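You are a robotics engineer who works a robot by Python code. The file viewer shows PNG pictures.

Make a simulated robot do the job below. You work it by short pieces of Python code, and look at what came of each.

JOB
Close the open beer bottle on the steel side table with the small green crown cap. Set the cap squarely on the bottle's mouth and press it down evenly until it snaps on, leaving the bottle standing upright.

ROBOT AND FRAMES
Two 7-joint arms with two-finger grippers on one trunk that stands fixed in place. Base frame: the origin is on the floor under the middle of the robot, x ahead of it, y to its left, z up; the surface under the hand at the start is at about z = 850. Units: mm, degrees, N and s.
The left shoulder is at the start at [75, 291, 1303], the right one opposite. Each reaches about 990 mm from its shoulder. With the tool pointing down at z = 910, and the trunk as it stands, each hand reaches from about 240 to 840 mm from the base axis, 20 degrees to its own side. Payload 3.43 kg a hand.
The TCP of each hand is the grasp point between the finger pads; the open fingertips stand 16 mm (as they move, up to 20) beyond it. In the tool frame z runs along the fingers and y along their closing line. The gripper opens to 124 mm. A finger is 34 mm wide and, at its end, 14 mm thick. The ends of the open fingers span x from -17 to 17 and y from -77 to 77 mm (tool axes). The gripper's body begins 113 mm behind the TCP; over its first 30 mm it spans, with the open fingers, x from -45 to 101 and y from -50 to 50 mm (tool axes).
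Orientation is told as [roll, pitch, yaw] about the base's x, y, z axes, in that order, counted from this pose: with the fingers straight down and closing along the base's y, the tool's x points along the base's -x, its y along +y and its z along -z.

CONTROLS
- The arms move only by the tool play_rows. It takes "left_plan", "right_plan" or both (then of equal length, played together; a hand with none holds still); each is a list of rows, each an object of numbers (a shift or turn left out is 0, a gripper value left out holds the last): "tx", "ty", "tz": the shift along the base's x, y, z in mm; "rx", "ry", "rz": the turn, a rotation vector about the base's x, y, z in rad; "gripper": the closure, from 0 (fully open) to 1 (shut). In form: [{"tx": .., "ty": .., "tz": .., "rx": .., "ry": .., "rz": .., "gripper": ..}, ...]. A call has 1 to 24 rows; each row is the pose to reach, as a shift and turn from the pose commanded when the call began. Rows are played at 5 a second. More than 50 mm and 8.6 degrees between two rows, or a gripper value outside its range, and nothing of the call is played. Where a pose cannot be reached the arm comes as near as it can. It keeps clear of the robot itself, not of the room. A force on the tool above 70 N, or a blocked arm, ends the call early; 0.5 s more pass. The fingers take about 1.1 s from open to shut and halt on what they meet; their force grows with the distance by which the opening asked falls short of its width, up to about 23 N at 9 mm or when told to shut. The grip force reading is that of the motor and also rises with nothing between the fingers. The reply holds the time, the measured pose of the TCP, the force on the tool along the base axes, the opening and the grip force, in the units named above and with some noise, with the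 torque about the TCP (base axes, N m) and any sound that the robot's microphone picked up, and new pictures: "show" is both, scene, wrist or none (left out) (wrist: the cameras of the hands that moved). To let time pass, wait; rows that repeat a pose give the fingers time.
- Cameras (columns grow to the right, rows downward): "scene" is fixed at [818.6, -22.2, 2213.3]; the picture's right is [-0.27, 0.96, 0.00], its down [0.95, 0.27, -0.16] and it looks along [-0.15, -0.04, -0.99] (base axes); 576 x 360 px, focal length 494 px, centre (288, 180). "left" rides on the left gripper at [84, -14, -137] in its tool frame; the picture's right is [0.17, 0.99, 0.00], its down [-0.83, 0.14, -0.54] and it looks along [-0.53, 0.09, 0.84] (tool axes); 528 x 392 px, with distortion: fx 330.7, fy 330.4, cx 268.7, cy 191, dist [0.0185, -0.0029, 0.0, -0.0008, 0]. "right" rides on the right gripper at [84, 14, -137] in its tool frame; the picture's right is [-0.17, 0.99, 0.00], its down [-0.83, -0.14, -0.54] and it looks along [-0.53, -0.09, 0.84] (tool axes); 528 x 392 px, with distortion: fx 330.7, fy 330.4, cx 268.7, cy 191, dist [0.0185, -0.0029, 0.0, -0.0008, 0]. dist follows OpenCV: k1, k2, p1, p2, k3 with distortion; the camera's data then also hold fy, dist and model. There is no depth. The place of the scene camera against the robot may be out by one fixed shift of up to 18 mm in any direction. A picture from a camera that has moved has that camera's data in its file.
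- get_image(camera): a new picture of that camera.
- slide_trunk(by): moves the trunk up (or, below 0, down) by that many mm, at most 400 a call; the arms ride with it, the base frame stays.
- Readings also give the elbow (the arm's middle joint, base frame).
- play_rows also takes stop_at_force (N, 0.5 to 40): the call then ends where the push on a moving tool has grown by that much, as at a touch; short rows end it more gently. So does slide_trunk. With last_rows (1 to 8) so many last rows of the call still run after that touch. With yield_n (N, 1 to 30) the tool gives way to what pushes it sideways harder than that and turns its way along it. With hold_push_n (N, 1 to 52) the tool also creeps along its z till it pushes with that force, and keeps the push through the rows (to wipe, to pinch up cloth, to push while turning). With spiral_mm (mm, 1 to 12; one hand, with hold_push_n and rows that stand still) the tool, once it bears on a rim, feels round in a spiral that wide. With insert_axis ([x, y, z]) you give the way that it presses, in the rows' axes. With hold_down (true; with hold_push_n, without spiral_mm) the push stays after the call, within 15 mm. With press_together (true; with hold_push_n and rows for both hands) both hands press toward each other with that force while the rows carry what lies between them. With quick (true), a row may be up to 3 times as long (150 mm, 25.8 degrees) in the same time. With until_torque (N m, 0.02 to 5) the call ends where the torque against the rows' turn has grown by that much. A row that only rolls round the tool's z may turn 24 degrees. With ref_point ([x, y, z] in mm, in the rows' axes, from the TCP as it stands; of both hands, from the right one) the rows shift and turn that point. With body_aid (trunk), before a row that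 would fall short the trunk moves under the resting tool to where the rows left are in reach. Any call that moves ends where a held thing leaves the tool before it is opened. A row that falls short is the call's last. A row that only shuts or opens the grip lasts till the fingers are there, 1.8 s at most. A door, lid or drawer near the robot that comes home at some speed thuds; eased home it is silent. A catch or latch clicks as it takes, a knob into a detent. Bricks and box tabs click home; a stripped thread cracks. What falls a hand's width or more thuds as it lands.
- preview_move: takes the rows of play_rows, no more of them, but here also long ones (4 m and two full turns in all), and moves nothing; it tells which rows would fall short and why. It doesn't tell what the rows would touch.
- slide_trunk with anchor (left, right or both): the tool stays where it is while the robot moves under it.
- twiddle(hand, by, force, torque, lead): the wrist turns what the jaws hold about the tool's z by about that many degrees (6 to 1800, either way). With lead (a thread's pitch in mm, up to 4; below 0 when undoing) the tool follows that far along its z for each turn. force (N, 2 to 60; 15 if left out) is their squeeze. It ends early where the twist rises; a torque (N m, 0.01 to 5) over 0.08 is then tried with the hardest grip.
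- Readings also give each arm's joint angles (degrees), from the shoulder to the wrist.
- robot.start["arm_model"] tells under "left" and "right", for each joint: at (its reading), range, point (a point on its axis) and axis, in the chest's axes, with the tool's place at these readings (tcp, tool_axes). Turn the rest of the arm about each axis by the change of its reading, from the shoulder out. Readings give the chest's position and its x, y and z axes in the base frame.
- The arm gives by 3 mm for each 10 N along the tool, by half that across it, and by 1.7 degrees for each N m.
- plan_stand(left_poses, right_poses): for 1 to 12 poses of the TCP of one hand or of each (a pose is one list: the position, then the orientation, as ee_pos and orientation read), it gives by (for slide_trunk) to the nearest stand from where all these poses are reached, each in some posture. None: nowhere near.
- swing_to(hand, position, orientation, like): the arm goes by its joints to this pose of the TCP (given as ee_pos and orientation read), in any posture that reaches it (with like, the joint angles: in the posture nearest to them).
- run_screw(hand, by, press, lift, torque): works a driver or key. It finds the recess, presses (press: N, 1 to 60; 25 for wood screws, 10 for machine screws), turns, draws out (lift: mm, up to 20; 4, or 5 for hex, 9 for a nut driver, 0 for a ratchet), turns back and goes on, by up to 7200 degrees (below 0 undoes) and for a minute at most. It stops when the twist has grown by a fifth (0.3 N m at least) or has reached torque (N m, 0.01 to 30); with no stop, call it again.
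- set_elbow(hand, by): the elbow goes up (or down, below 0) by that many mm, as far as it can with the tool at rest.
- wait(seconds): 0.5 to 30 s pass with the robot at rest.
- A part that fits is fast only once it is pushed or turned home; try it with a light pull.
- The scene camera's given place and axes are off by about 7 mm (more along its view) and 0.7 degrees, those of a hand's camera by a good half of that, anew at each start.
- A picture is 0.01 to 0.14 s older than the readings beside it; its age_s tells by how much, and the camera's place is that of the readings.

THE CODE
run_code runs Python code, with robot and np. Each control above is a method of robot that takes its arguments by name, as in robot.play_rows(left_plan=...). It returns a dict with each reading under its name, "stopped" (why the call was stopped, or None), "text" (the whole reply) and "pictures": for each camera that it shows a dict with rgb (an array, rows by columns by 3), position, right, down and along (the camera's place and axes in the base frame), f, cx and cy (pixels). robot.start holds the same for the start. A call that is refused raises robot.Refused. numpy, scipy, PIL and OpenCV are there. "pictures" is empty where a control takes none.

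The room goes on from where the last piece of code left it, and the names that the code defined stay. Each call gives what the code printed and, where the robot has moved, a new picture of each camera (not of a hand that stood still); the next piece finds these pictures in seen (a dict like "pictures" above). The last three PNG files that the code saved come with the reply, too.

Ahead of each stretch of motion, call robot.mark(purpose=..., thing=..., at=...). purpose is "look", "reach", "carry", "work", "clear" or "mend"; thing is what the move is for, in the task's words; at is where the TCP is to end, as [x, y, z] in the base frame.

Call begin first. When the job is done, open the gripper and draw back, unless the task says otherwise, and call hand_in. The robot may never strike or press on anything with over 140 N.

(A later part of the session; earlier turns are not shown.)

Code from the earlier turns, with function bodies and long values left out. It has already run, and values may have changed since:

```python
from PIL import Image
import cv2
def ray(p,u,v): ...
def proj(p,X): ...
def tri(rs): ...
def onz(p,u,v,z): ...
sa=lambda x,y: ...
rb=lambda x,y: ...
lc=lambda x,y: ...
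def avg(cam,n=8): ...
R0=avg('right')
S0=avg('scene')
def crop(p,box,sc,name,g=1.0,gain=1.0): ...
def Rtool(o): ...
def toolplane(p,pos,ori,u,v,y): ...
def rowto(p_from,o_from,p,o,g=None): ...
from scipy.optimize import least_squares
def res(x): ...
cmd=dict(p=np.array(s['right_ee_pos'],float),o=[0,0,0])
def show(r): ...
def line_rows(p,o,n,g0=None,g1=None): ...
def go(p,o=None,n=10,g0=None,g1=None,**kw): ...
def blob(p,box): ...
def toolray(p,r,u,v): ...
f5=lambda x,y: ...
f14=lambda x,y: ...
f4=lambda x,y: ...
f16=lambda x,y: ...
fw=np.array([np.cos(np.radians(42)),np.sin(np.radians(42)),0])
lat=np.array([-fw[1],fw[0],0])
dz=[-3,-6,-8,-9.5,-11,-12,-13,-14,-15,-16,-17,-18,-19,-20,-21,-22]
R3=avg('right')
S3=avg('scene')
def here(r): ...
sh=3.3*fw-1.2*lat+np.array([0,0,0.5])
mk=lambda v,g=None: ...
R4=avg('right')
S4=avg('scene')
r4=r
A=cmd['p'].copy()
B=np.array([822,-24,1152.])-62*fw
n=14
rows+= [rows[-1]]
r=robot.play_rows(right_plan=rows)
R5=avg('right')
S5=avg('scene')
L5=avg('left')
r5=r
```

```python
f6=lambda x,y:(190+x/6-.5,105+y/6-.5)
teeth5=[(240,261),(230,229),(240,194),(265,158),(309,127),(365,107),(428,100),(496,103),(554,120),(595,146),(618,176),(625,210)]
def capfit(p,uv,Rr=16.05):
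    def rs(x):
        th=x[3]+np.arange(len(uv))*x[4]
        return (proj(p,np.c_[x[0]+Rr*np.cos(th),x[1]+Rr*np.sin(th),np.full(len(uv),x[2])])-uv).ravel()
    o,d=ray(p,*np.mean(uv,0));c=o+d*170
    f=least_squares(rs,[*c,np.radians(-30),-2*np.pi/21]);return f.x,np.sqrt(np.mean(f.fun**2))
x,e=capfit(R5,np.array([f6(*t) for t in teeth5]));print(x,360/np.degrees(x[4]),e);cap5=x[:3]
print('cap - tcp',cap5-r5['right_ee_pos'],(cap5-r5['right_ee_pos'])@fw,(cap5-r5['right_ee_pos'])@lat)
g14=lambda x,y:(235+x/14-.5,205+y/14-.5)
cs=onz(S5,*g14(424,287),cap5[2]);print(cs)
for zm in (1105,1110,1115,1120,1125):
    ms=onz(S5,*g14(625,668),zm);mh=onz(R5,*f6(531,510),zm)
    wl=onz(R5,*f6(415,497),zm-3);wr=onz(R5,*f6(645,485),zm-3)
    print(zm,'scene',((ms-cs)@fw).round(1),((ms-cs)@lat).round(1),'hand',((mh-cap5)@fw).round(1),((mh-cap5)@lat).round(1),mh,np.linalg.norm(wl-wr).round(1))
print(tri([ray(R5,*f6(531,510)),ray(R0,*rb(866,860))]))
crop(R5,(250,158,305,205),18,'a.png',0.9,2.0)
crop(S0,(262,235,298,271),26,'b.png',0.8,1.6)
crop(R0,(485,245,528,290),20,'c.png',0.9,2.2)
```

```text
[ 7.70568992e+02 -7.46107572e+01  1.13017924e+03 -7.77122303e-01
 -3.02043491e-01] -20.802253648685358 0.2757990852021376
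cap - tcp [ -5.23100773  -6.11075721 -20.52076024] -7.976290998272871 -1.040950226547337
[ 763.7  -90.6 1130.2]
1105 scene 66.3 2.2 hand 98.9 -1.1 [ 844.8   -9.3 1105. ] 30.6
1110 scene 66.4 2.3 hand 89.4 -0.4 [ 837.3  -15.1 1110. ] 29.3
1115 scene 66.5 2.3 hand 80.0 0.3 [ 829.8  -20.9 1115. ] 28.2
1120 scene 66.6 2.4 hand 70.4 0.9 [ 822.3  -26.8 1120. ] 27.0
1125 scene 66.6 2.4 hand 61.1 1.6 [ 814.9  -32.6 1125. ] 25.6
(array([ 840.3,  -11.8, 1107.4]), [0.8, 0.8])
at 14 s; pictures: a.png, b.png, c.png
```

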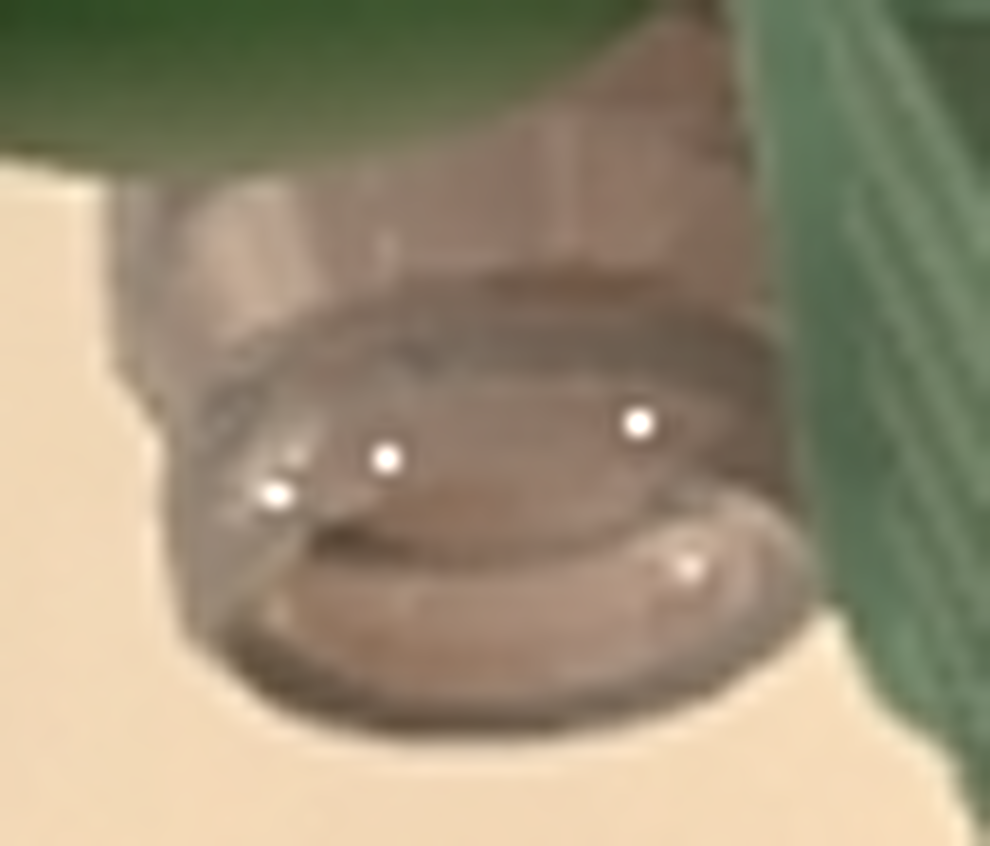

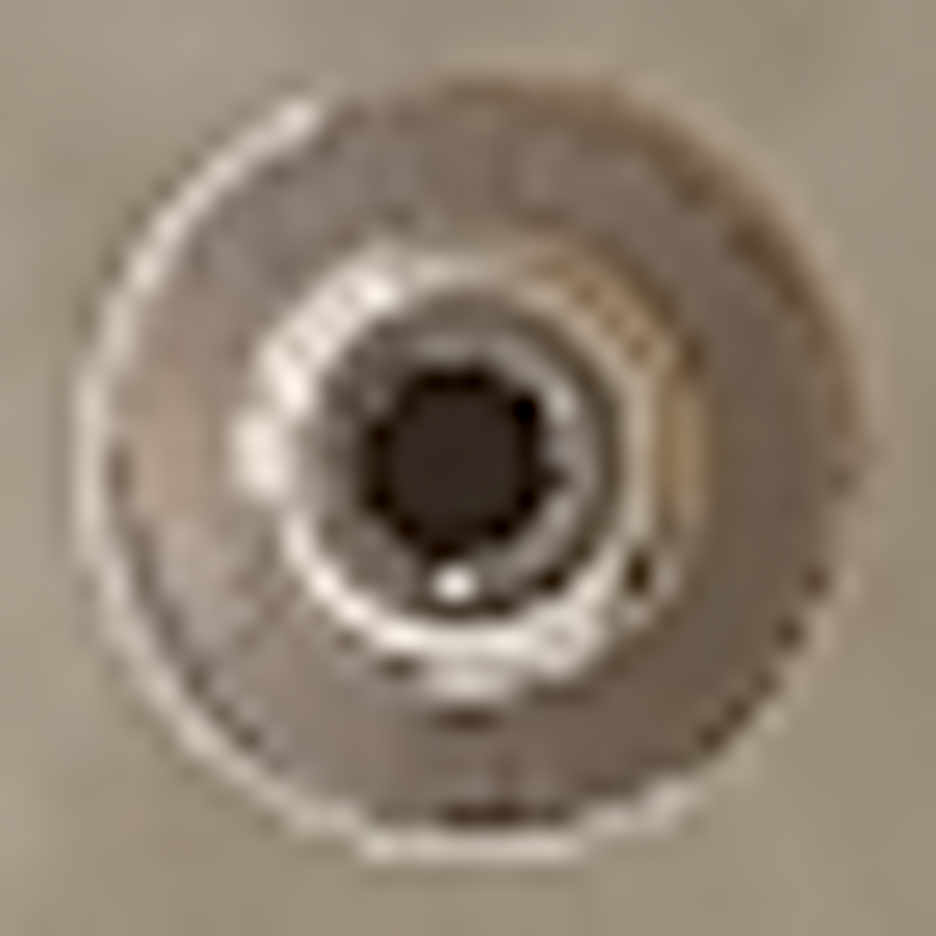

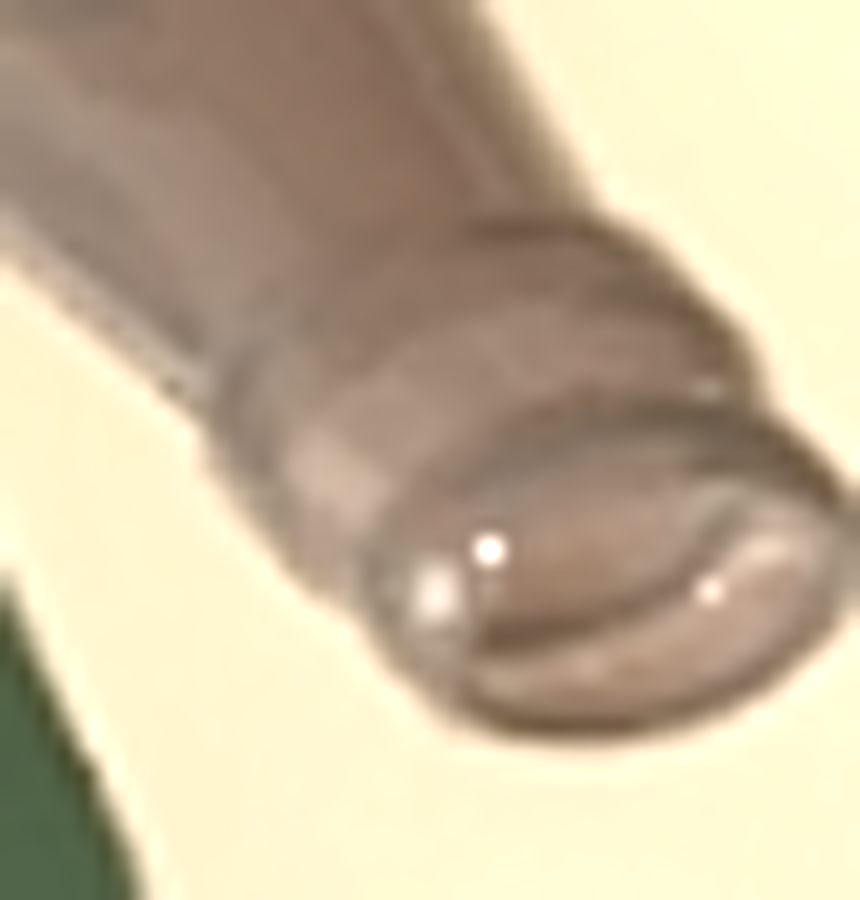

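```python
D=66.3*fw+1.7*lat
n=7;rows=[]
for i in range(1,n+1):
    t=i/n;a=t*t*(3-2*t)
    rows.append(mk(D*a+np.array([0,0,6*min(1,t*2.5)+3*np.sin(np.pi*t)])))
rows+=[rows[-1]]
pv=robot.preview_move(right_plan=rows)['text'];print(pv)
if 'every' in pv:
    r=robot.play_rows(right_plan=rows);show(r)
    R6=avg('right');S6=avg('scene',16);L6=avg('left');r6=r
    crop(R6,(190,65,350,205),6,'a.png',0.7,2.0)
    crop(S6,(262,235,298,271),26,'b.png',0.8,1.6)
    crop(L6,(60,280,160,370),9,'c.png',0.7,1.6)
    print(R6['position'],R6['along'])
```

```text
every row is in reach
{'stopped': None, 'clock': 15.5, 'right_ee_pos': [825.0, -19.6, 1156.0], 'right_orientation': [0.0, -29.9, 42.0], 'right_contact_force': [-0.1, 0.2, 0.6], 'right_ft_torque': [0.0, -0.02, 0.0], 'right_grip_width': 27.2, 'right_grasp_force': 22.7, 'right_joint angles': [136.9, -1.5, -118.6, 43.1, -50.5, 30.1, 108.0], 'chest position': [56.8, 0.4, 1314.1], 'left_ee_pos': [494.1, 137.5, 1258.1]}
[ 710.9 -104.8 1234.1] [ 0.7147  0.5226 -0.4647]
at 15 s; pictures: scene, right, a.png, b.png, c.png
```

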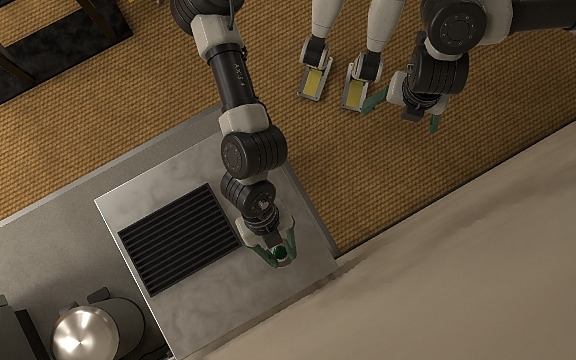

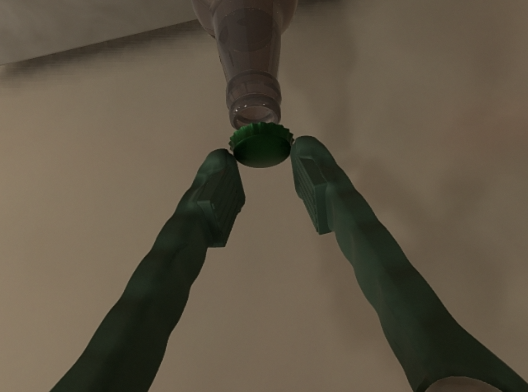

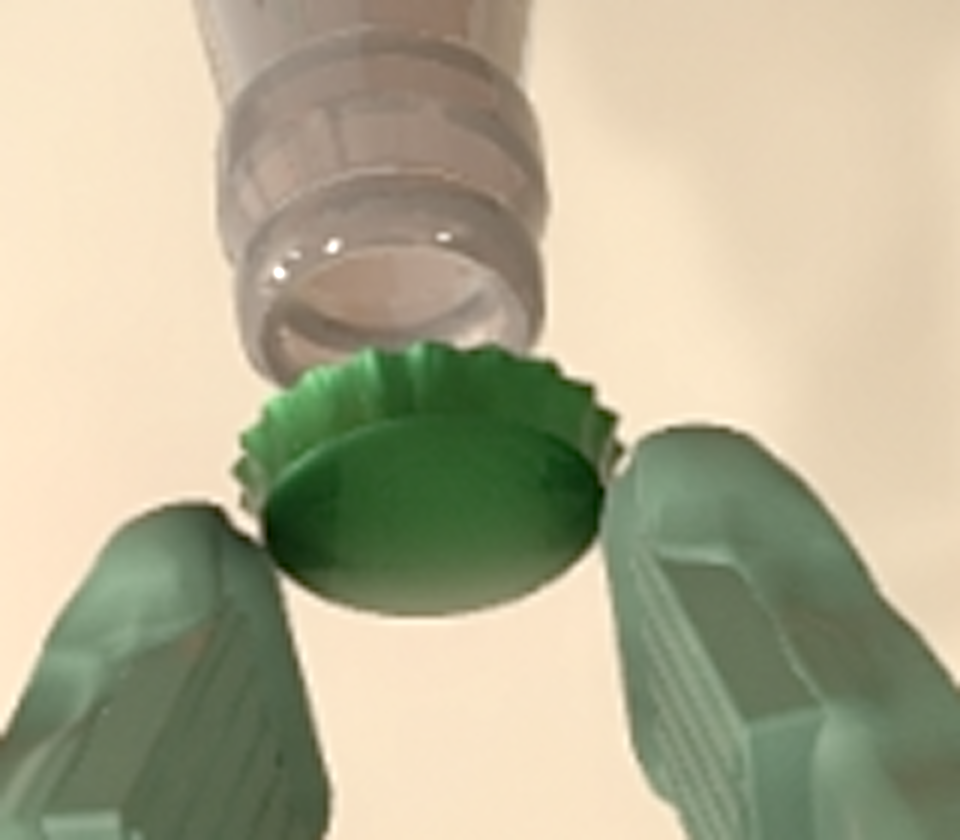

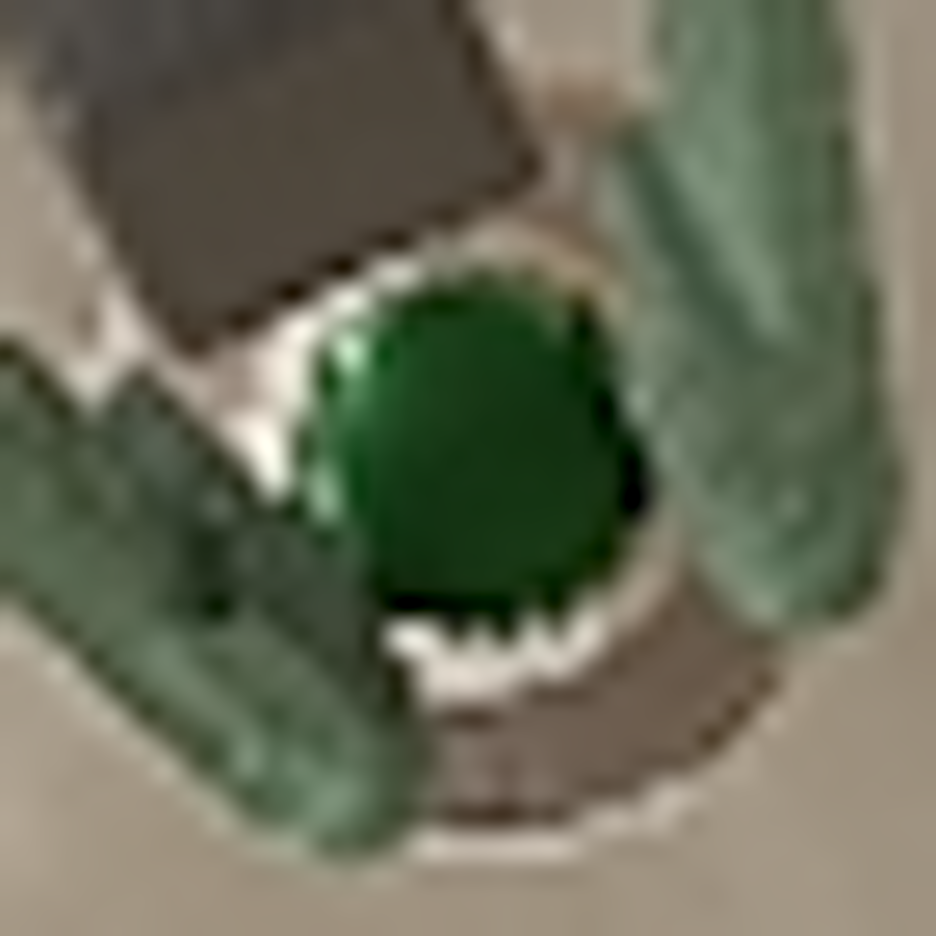

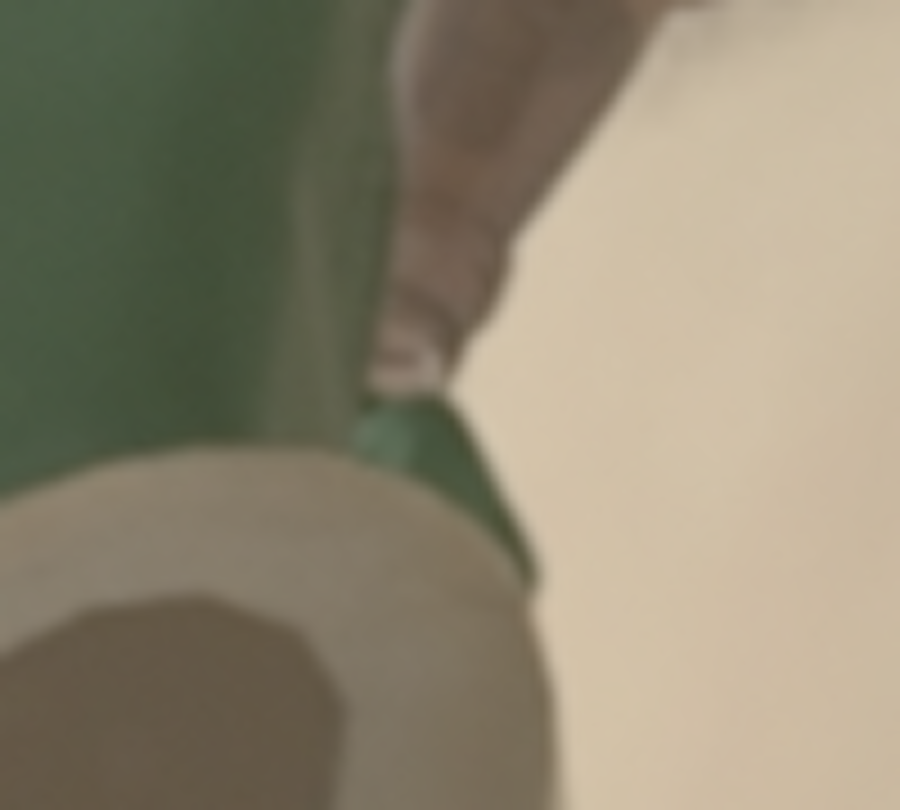

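```python
x,e=capfit(R6,np.array([f6(*t) for t in teeth5]));cap6=x[:3];print(cap6,e)
h6=lambda x,y:(190+x/6-.5,65+y/6-.5)
# lip silhouette sides, bead sides, and mouth ellipse
for dz in (-10,-12,-14,-16,-18):
    zm=cap6[2]+dz
    ring=[(262,335),(275,300),(310,268),(350,250),(392,245),(440,250),(485,268),(515,295),(525,325),(272,365)]
    pts=np.array([onz(R6,*h6(*t),zm) for t in ring])
    f=least_squares(lambda x:np.hypot(pts[:,0]-x[0],pts[:,1]-x[1])-x[2],[*cap6[:2],11]);c=np.r_[f.x[:2],zm]-cap6
    a=onz(R6,*h6(237,315),zm-2.5);b=onz(R6,*h6(545,290),zm-2.5);m=(a+b)/2-cap6
    print(dz,'ring',(c@fw).round(2),(c@lat).round(2),f.x[2].round(2),'lip',(m@fw).round(2),(m@lat).round(2),np.linalg.norm(a-b).round(2))
print(tri([ray(R5,*f6(531,510)),ray(R6,*h6(394,325))]))
# scene: cap by green-ness
def greenmap(p,box,sc):
    a=p['f32'][box[1]:box[3],box[0]:box[2]];return cv2.resize(a,None,fx=sc,fy=sc,interpolation=cv2.INTER_CUBIC)
box=(266,239,294,267);sc=17
ims=[]
for p,c,rad in ((S6,(479,452),(7.0,7.4)),(S0,(456,457),(3.7,6.4))):
    a=crop(p,box,sc,None,0.8,1.6).copy()
    u=(262+c[0]/26-box[0])*sc;v=(235+c[1]/26-box[1])*sc
    for q in rad: cv2.circle(a,(int(u*16),int(v*16)),int(q*sc*16),(255,0,0),1,cv2.LINE_AA,4)
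    ims.append(a)
Image.fromarray(np.hstack(ims)).save('a.png')
g26=lambda x,y:(262+x/26-.5,235+y/26-.5)
def onzf(p,u,v,z):
    o,d=ray(p,u,v);return (o+d*(z-o[2])/d[2])
q=onzf(S6,*g26(456,457),cap6[2]-16)-onzf(S6,*g26(479,452),cap6[2]);print('scene',q@fw,q@lat)
a=crop(R6,(205,20,315,180),6,None,0.7,2.0).copy()
th=np.linspace(0,2*np.pi,80)
for dz,rr in ((0,16.05),(-14,11),(-16.5,13.3),(-27,15)):
    uv=proj(R6,cap6+np.c_[rr*np.cos(th),rr*np.sin(th),np.full(80,dz)]);uv=(uv+.5-[205,20])*6
    cv2.polylines(a,[(uv*16).astype(np.int32)],True,(255,0,0),1,cv2.LINE_AA,4)
Image.fromarray(a).save('b.png')
```

```text
[ 818.30003694  -28.19877015 1137.79525059] 0.2732782169499703
-10 ring -4.91 -1.33 10.58 lip -6.03 -1.17 25.25
-12 ring -2.49 -1.68 10.83 lip -3.75 -1.47 25.69
-14 ring -0.12 -1.95 11.04 lip -1.47 -1.78 26.13
-16 ring 2.25 -2.26 11.23 lip 0.89 -2.08 26.55
-18 ring 4.61 -2.58 11.41 lip 3.13 -2.35 27.05
(array([ 820.2,  -28.8, 1121.6]), [0.3, 0.3])
scene -0.7665799190990803 -2.0622371128248203
at 15 s; pictures: a.png, b.png
```

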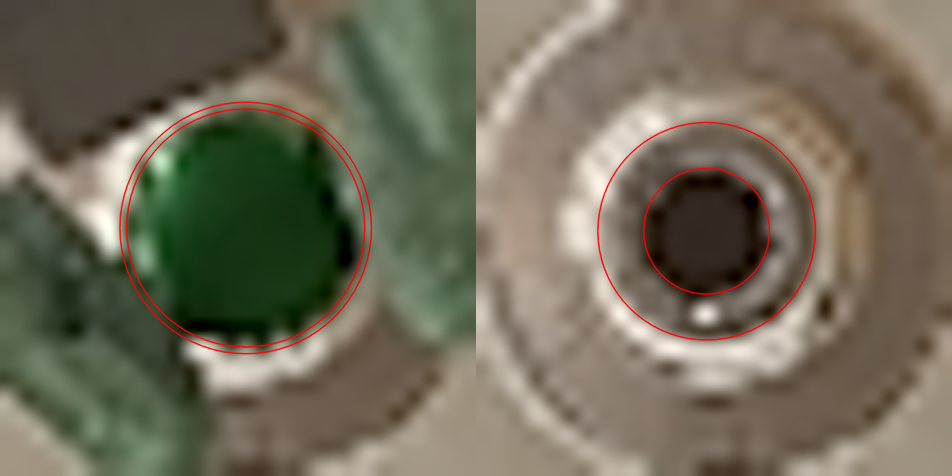

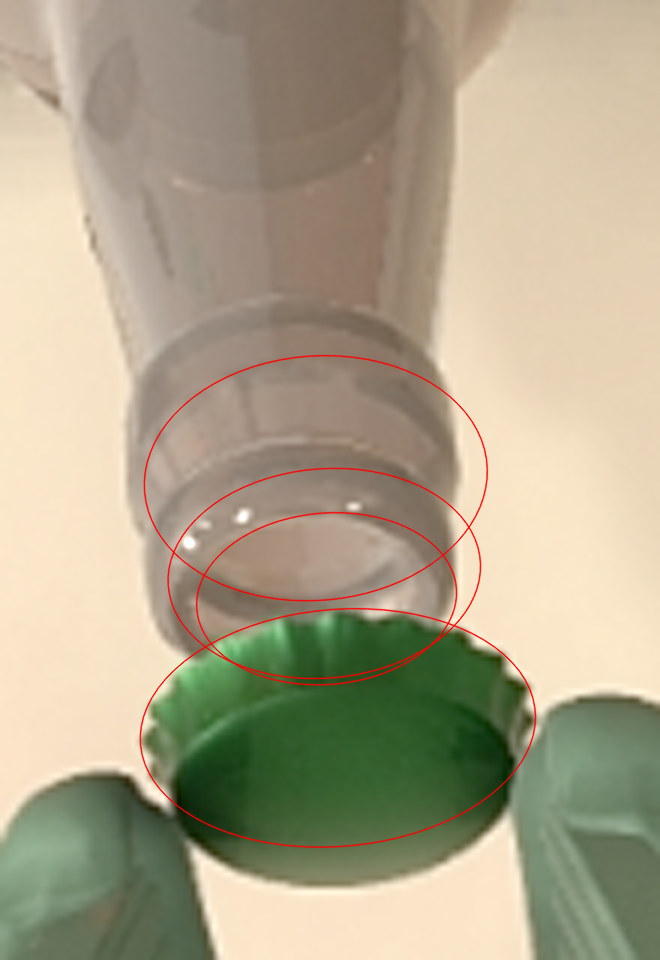

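```python
D=-0.4*fw-2.0*lat
rows=[mk(D*a+np.array([0,0,z])) for a,z in ((.5,-2.5),(1,-6.5),(1,-10),(1,-11.5),(1,-11.5))]
r=robot.play_rows(right_plan=rows);show(r)
R7=avg('right');S7=avg('scene',16);r7=r
def overlay(Rp,Sp,dzm,c=(456,457)):
    x,e=capfit(Rp,np.array([f6(*t) for t in teeth5]));cp=x[:3]
    a=crop(Rp,(210,60,315,180),8,None,0.7,2.0).copy()
    for dz,rr in ((0,16.05),(dzm-2.5,13.2),(dzm-15,14.7)):
        uv=proj(Rp,cp+np.c_[rr*np.cos(th),rr*np.sin(th),np.full(80,dz)]);uv=(uv+.5-[210,60])*8
        cv2.polylines(a,[(uv*16).astype(np.int32)],True,(255,0,0),1,cv2.LINE_AA,4)
    Image.fromarray(a).save('a.png')
    a=crop(Sp,(262,235,298,271),26,None,0.8,1.6).copy()
    cv2.circle(a,(c[0],c[1]),int(7.0*26),(255,0,0),1,cv2.LINE_AA);Image.fromarray(a).save('b.png')
    return cp
print(overlay(R7,S7,-3.5))
```

```text
{'stopped': None, 'clock': 16.5, 'right_ee_pos': [824.7, -22.5, 1145.5], 'right_orientation': [0.0, -29.9, 42.0], 'right_contact_force': [0.0, -0.5, -0.1], 'right_ft_torque': [-0.03, 0.0, -0.01], 'right_grip_width': 27.2, 'right_grasp_force': 22.1, 'right_joint angles': [135.8, -1.0, -118.3, 43.4, -50.0, 29.1, 107.8], 'chest position': [56.7, 0.6, 1314.1], 'left_ee_pos': [494.1, 137.7, 1258.0]}
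[ 819.31033862  -29.01148594 1125.89812536]
at 17 s; pictures: scene, right, a.png, b.png
```

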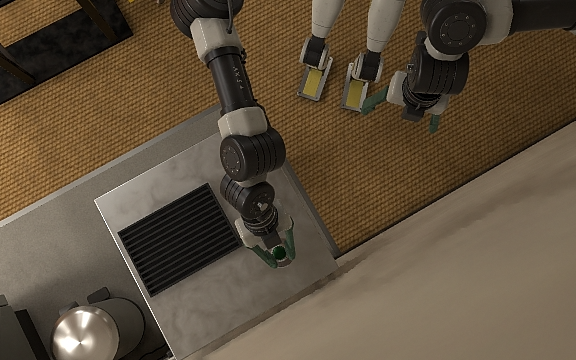

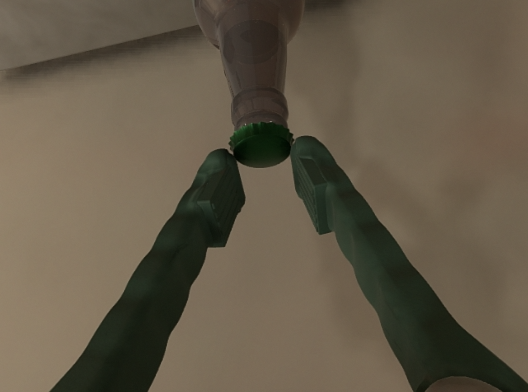

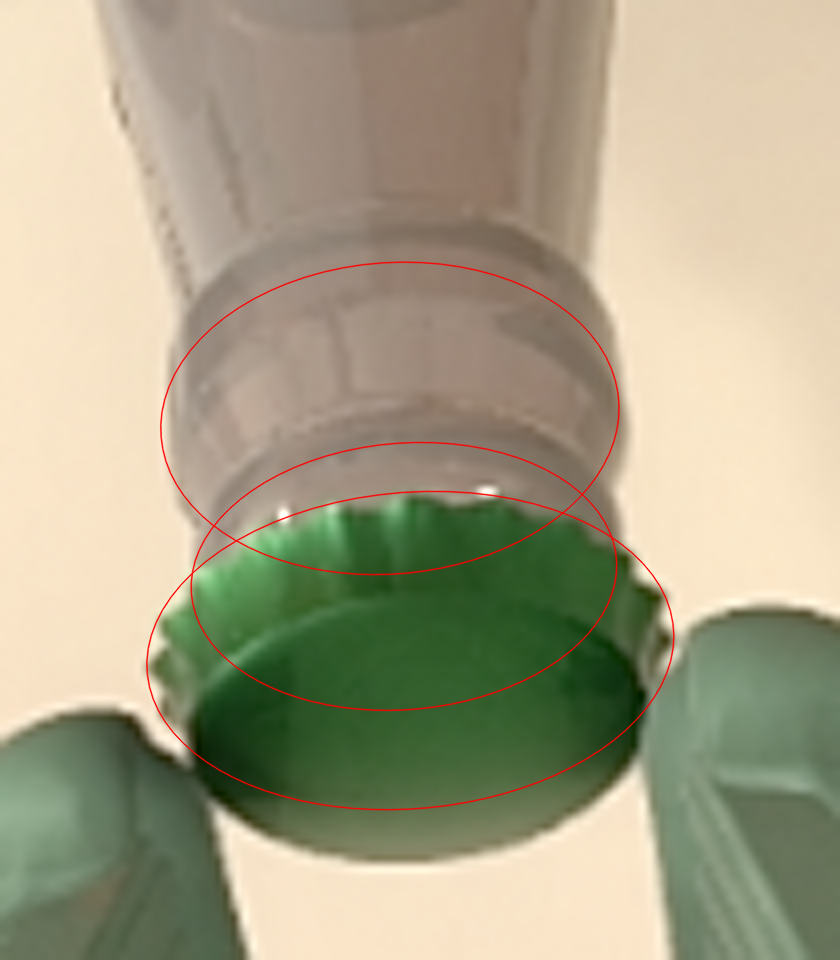

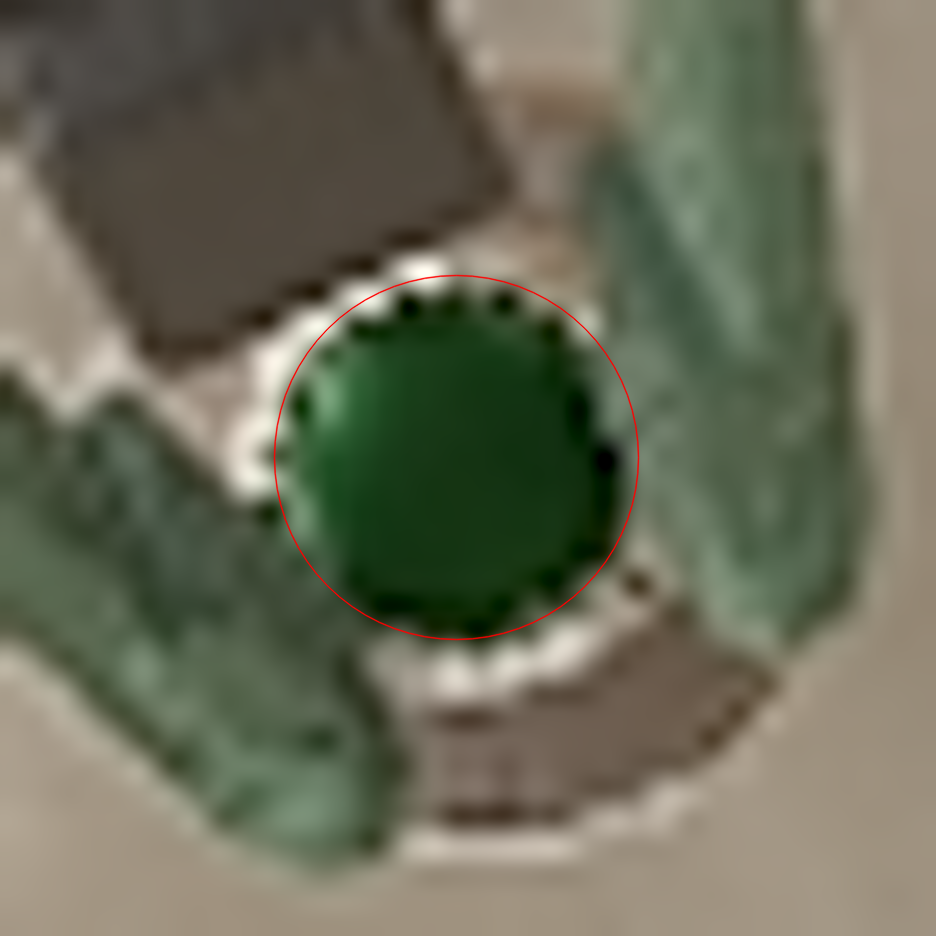

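```python
D=-0.3*fw+0.5*lat
rows=[mk(D+np.array([0,0,-z])) for z in np.arange(1.2,16,1.2)]
r=robot.play_rows(right_plan=rows,stop_at_force=4);show(r);print(r['text'][-400:])
R8=avg('right');S8=avg('scene',16);r8=r
print(overlay(R8,S8,-3.5+(1145.5-r['right_ee_pos'][2])))
```

```text
{'stopped': "stopped in row 11 (right hand): the force on the tool changed by as much as was asked; the commanded pose now lies on the row's line, as far along as the tool got", 'clock': 19.1, 'right_ee_pos': [824.2, -21.4, 1137.8], 'right_orientation': [-0.1, -29.7, 41.9], 'right_contact_force': [-0.9, -0.2, 0.2], 'right_ft_torque': [0.02, -0.02, 0.05], 'right_grip_width': 27.2, 'right_grasp_force': 22.5, 'right_joint angles': [136.0, -0.8, -120.4, 45.1, -47.5, 29.3, 110.0], 'chest position': [56.6, 0.7, 1314.5], 'left_ee_pos': [494.1, 137.7, 1257.9]}
.5, -257.9, 1412.9]
right joints allow a turn about the tool's z of: [110.0, -310.0]
trunk travel left (down, up): [-460.0, 131.0]
chest position: [56.6, 0.7, 1314.5]
chest axes: [[0.893, 0.0, -0.45], [0.0, 1.0, 0.0], [0.45, 0.0, 0.893]]
stopped in row 11 (right hand): the force on the tool changed by as much as was asked; the commanded pose now lies on the row's line, as far along as the tool got
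[ 817.96402562  -29.79640199 1118.5650915 ]
at 19 s; pictures: scene, right, a.png, b.png
```

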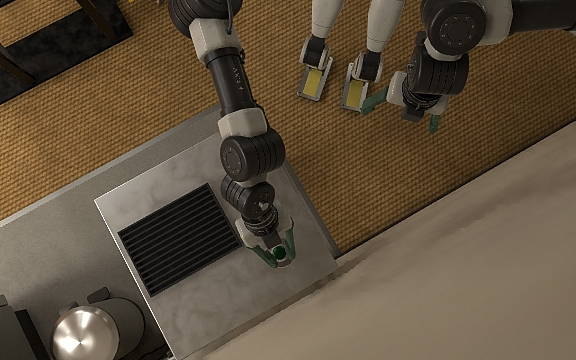

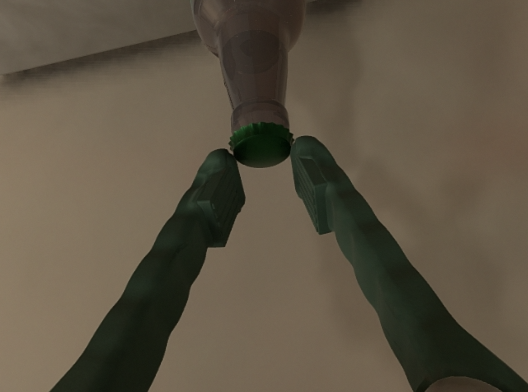

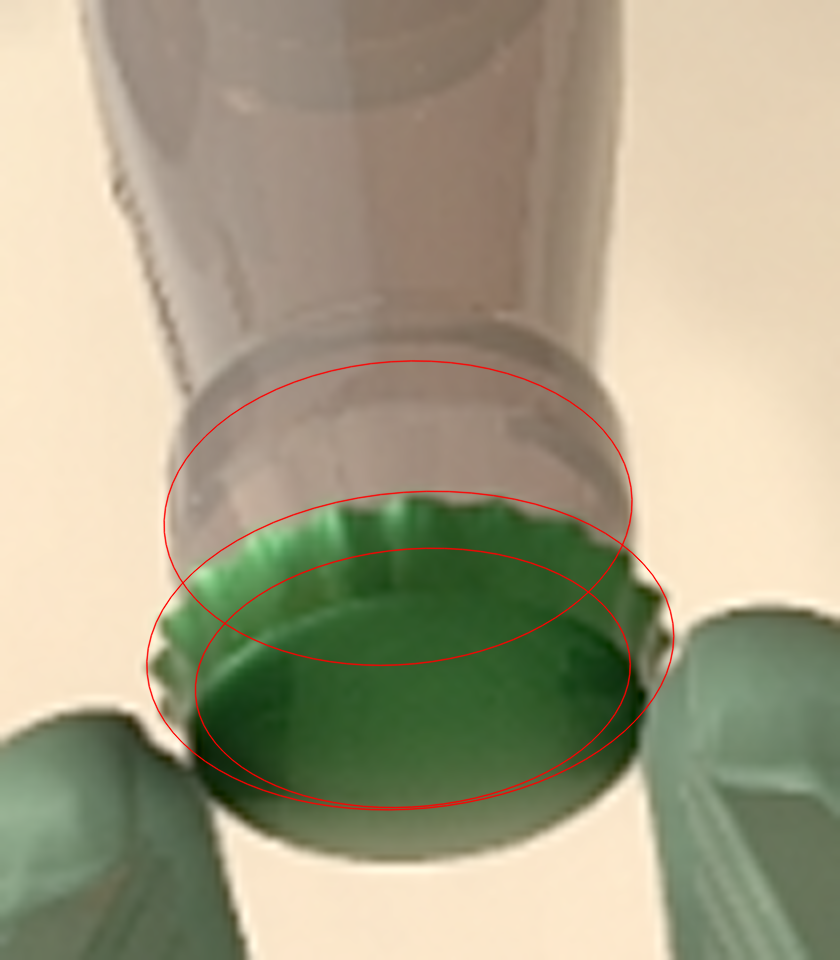

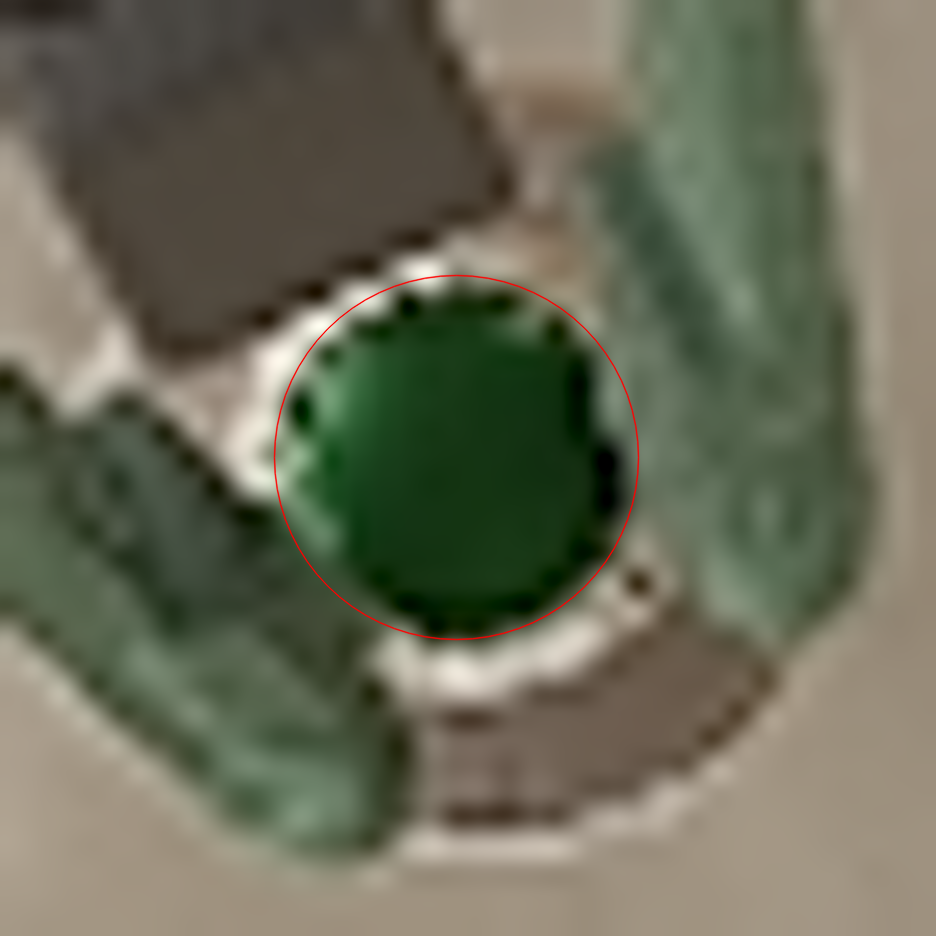

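```python
robot.mark(purpose='work',thing='small green crown cap',at=[824,-21,1135])
pd=0.22*fw+np.array([0,0,-1.])
rows=[mk(pd*z) for z in (1.5,3,4.5,6,7,7,7)]
r=robot.play_rows(right_plan=rows);show(r);print(r['text'][-500:])
F=np.array(r['right_contact_force']);print(F@fw,F@lat,F[2],[k for k in r])
R9=avg('right');S9=avg('scene',16);r9=r
print(overlay(R9,S9,4.2))
```

```text
{'stopped': None, 'clock': 20.6, 'right_ee_pos': [824.3, -21.3, 1137.7], 'right_orientation': [-0.2, -30.2, 42.0], 'right_contact_force': [-1.5, -0.4, 11.2], 'right_ft_torque': [-0.03, 0.06, 0.0], 'right_grip_width': 27.2, 'right_grasp_force': 22.1, 'right_joint angles': [135.7, -0.7, -120.3, 45.0, -47.3, 29.0, 109.9], 'chest position': [55.4, -0.3, 1313.3], 'left_ee_pos': [491.7, 138.7, 1257.3]}
, 42.0]
right_contact_force: [-1.5, -0.4, 11.2]
right_mean force: [-1.32, -0.41, 11.56]
right_ft_torque: [-0.03, 0.06, 0.0]
right_grip_width: 27.2
right_grasp_force: 22.1
right_joint angles: [135.7, -0.7, -120.3, 45.0, -47.3, 29.0, 109.9]
right_elbow: [444.3, -257.4, 1415.0]
right joints allow a turn about the tool's z of: [110.0, -310.0]
trunk travel left (down, up): [-460.0, 131.0]
chest position: [55.4, -0.3, 1313.3]
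chest axes: [[0.8936, 0.0, -0.4489], [0.0, 1.0, 0.0], [0.4489, 0.0, 0.8936]]
-1.3823694807596347 0.7064379793473297 11.2 ['stopped', 'text', 'clock', 'left_ee_pos', 'left_orientation', 'left_contact_force', 'left_mean force', 'left_ft_torque', 'left_grip_width', 'left_grasp_force', 'left_joint angles', 'left_elbow', 'right_ee_pos', 'right_orientation', 'right_contact_force', 'right_mean force', 'right_ft_torque', 'right_grip_width', 'right_grasp_force', 'right_joint angles', 'right_elbow', "right joints allow a turn about the tool's z of", 'trunk travel left (down, up)', 'chest position', 'chest axes', 'pictures']
[ 818.29635095  -28.75593322 1119.22462039]
at 21 s; pictures: scene, a.png, b.png
```

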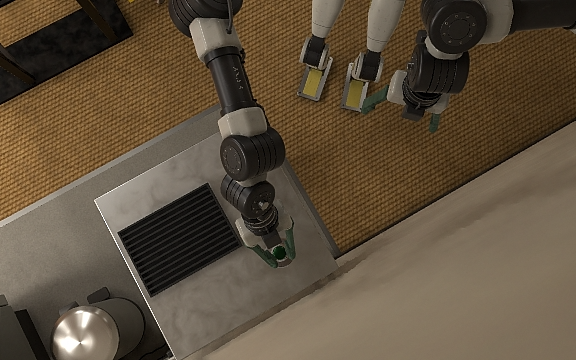

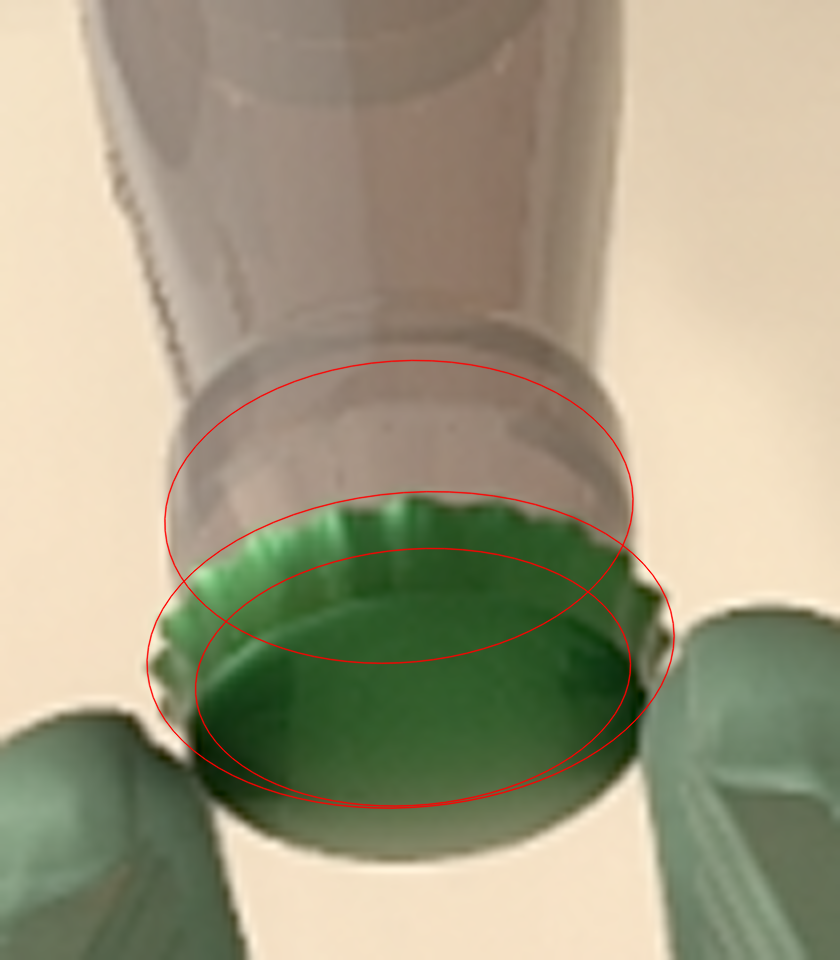

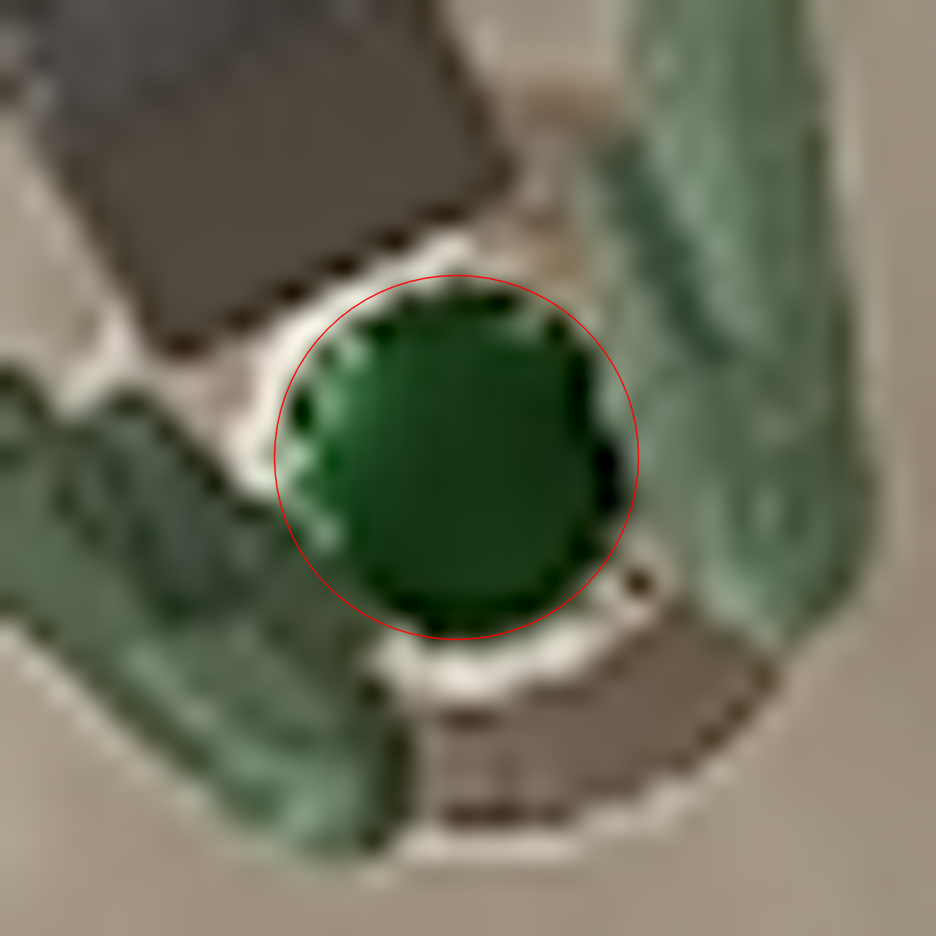

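```python
def capshift(p):
    def m(q):
        a=q['rgb'].astype(np.float32)[112:172,244:282];return np.clip((a[...,1]-a[...,0])/(a[...,1]+a[...,0]+1),0,0.15)
    a,b=m(R8),m(p);yy=np.arange(a.shape[0])[:,None]
    return float((b*yy).sum()/b.sum()-(a*yy).sum()/a.sum()),float(b.sum()/a.sum())
known=set(r9)
r=r9
for k in range(3):
    F=np.array(r.get('right_mean force',r['right_contact_force']))
    corr=np.clip(np.r_[F[:2],0]*0.2,-.6,.6)
    tot=(0.19*fw+np.array([0,0,-1.]))*5+corr
    r=robot.play_rows(right_plan=[mk(tot*a) for a in (1/3,2/3,1,1,1)],show='wrist');show(r)
    pic=r['pictures'].get('right') or robot.get_image(camera='right')['pictures']['right']
    sh=capshift(pic);F=np.array(r['right_mean force']);print('F',F@fw,F@lat,F[2],'shift',sh,{k:r[k] for k in set(r)-known})
    if r['stopped'] or set(r)-known or abs(sh[0])>1.0 or r['right_ee_pos'][2]<1136.5 or 'click' in r['text'] or 'snap' in r['text'] or np.hypot(*F[:2])>3.5: print(r['text']);break
R10=avg('right');S10=avg('scene',16);r10=r
print(overlay(R10,S10,4.2))
```

```text
{'stopped': None, 'clock': 21.7, 'right_ee_pos': [824.5, -21.0, 1137.7], 'right_orientation': [-0.2, -30.5, 41.9], 'right_contact_force': [-1.9, -2.5, 19.7], 'right_ft_torque': [-0.07, 0.15, 0.02], 'right_grip_width': 27.2, 'right_grasp_force': 22.2, 'right_joint angles': [135.6, -0.9, -120.3, 44.6, -47.3, 29.0, 109.8], 'chest position': [54.1, -1.3, 1313.4], 'left_ee_pos': [492.2, 137.3, 1259.1]}
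F -3.157485750754962 0.1248348259876892 19.46 shift (-0.010013857272859639, 0.9913672804832458) {}
{'stopped': None, 'clock': 22.8, 'right_ee_pos': [824.4, -21.1, 1137.6], 'right_orientation': [-0.2, -30.5, 42.0], 'right_contact_force': [-3.5, -2.6, 28.0], 'right_ft_torque': [-0.1, 0.18, 0.03], 'right_grip_width': 27.2, 'right_grasp_force': 21.8, 'right_joint angles': [135.4, -0.8, -120.1, 44.6, -47.2, 28.6, 109.7], 'chest position': [52.9, -0.2, 1313.7], 'left_ee_pos': [490.1, 138.1, 1259.1]}
F -4.458879469246189 0.6372549558338705 26.5 shift (-0.04484692920301825, 0.9854302406311035) {}
clock: 22.8
left_ee_pos: [490.1, 138.1, 1259.1]
left_orientation: [0.0, -0.1, 0.0]
left_contact_force: [-0.5, 0.6, 0.1]
left_mean force: [-0.07, -0.03, 0.22]
left_ft_torque: [0.03, -0.03, -0.01]
left_grip_width: 124.1
left_grasp_force: 0.0
left_joint angles: [161.9, 19.0, -104.7, 100.9, -83.6, 41.8, 168.7]
left_elbow: [342.9, 389.8, 1564.4]
right_ee_pos: [824.4, -21.1, 1137.6]
right_orientation: [-0.2, -30.5, 42.0]
right_contact_force: [-3.5, -2.6, 28.0]
right_mean force: [-3.74, -2.51, 26.5]
right_ft_torque: [-0.1, 0.18, 0.03]
right_grip_width: 27.2
right_grasp_force: 21.8
right_joint angles: [135.4, -0.8, -120.1, 44.6, -47.2, 28.6, 109.7]
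right_elbow: [446.0, -259.3, 1414.2]
right joints allow a turn about the tool's z of: [110.0, -310.0]
trunk travel left (down, up): [-460.0, 131.0]
chest position: [52.9, -0.2, 1313.7]
chest axes: [[0.8944, 0.0001, -0.4472], [0.0, 1.0, 0.0002], [0.4472, -0.0002, 0.8944]]
[ 818.62912049  -28.74062865 1118.01893498]
at 23 s; pictures: scene, a.png, b.png
```

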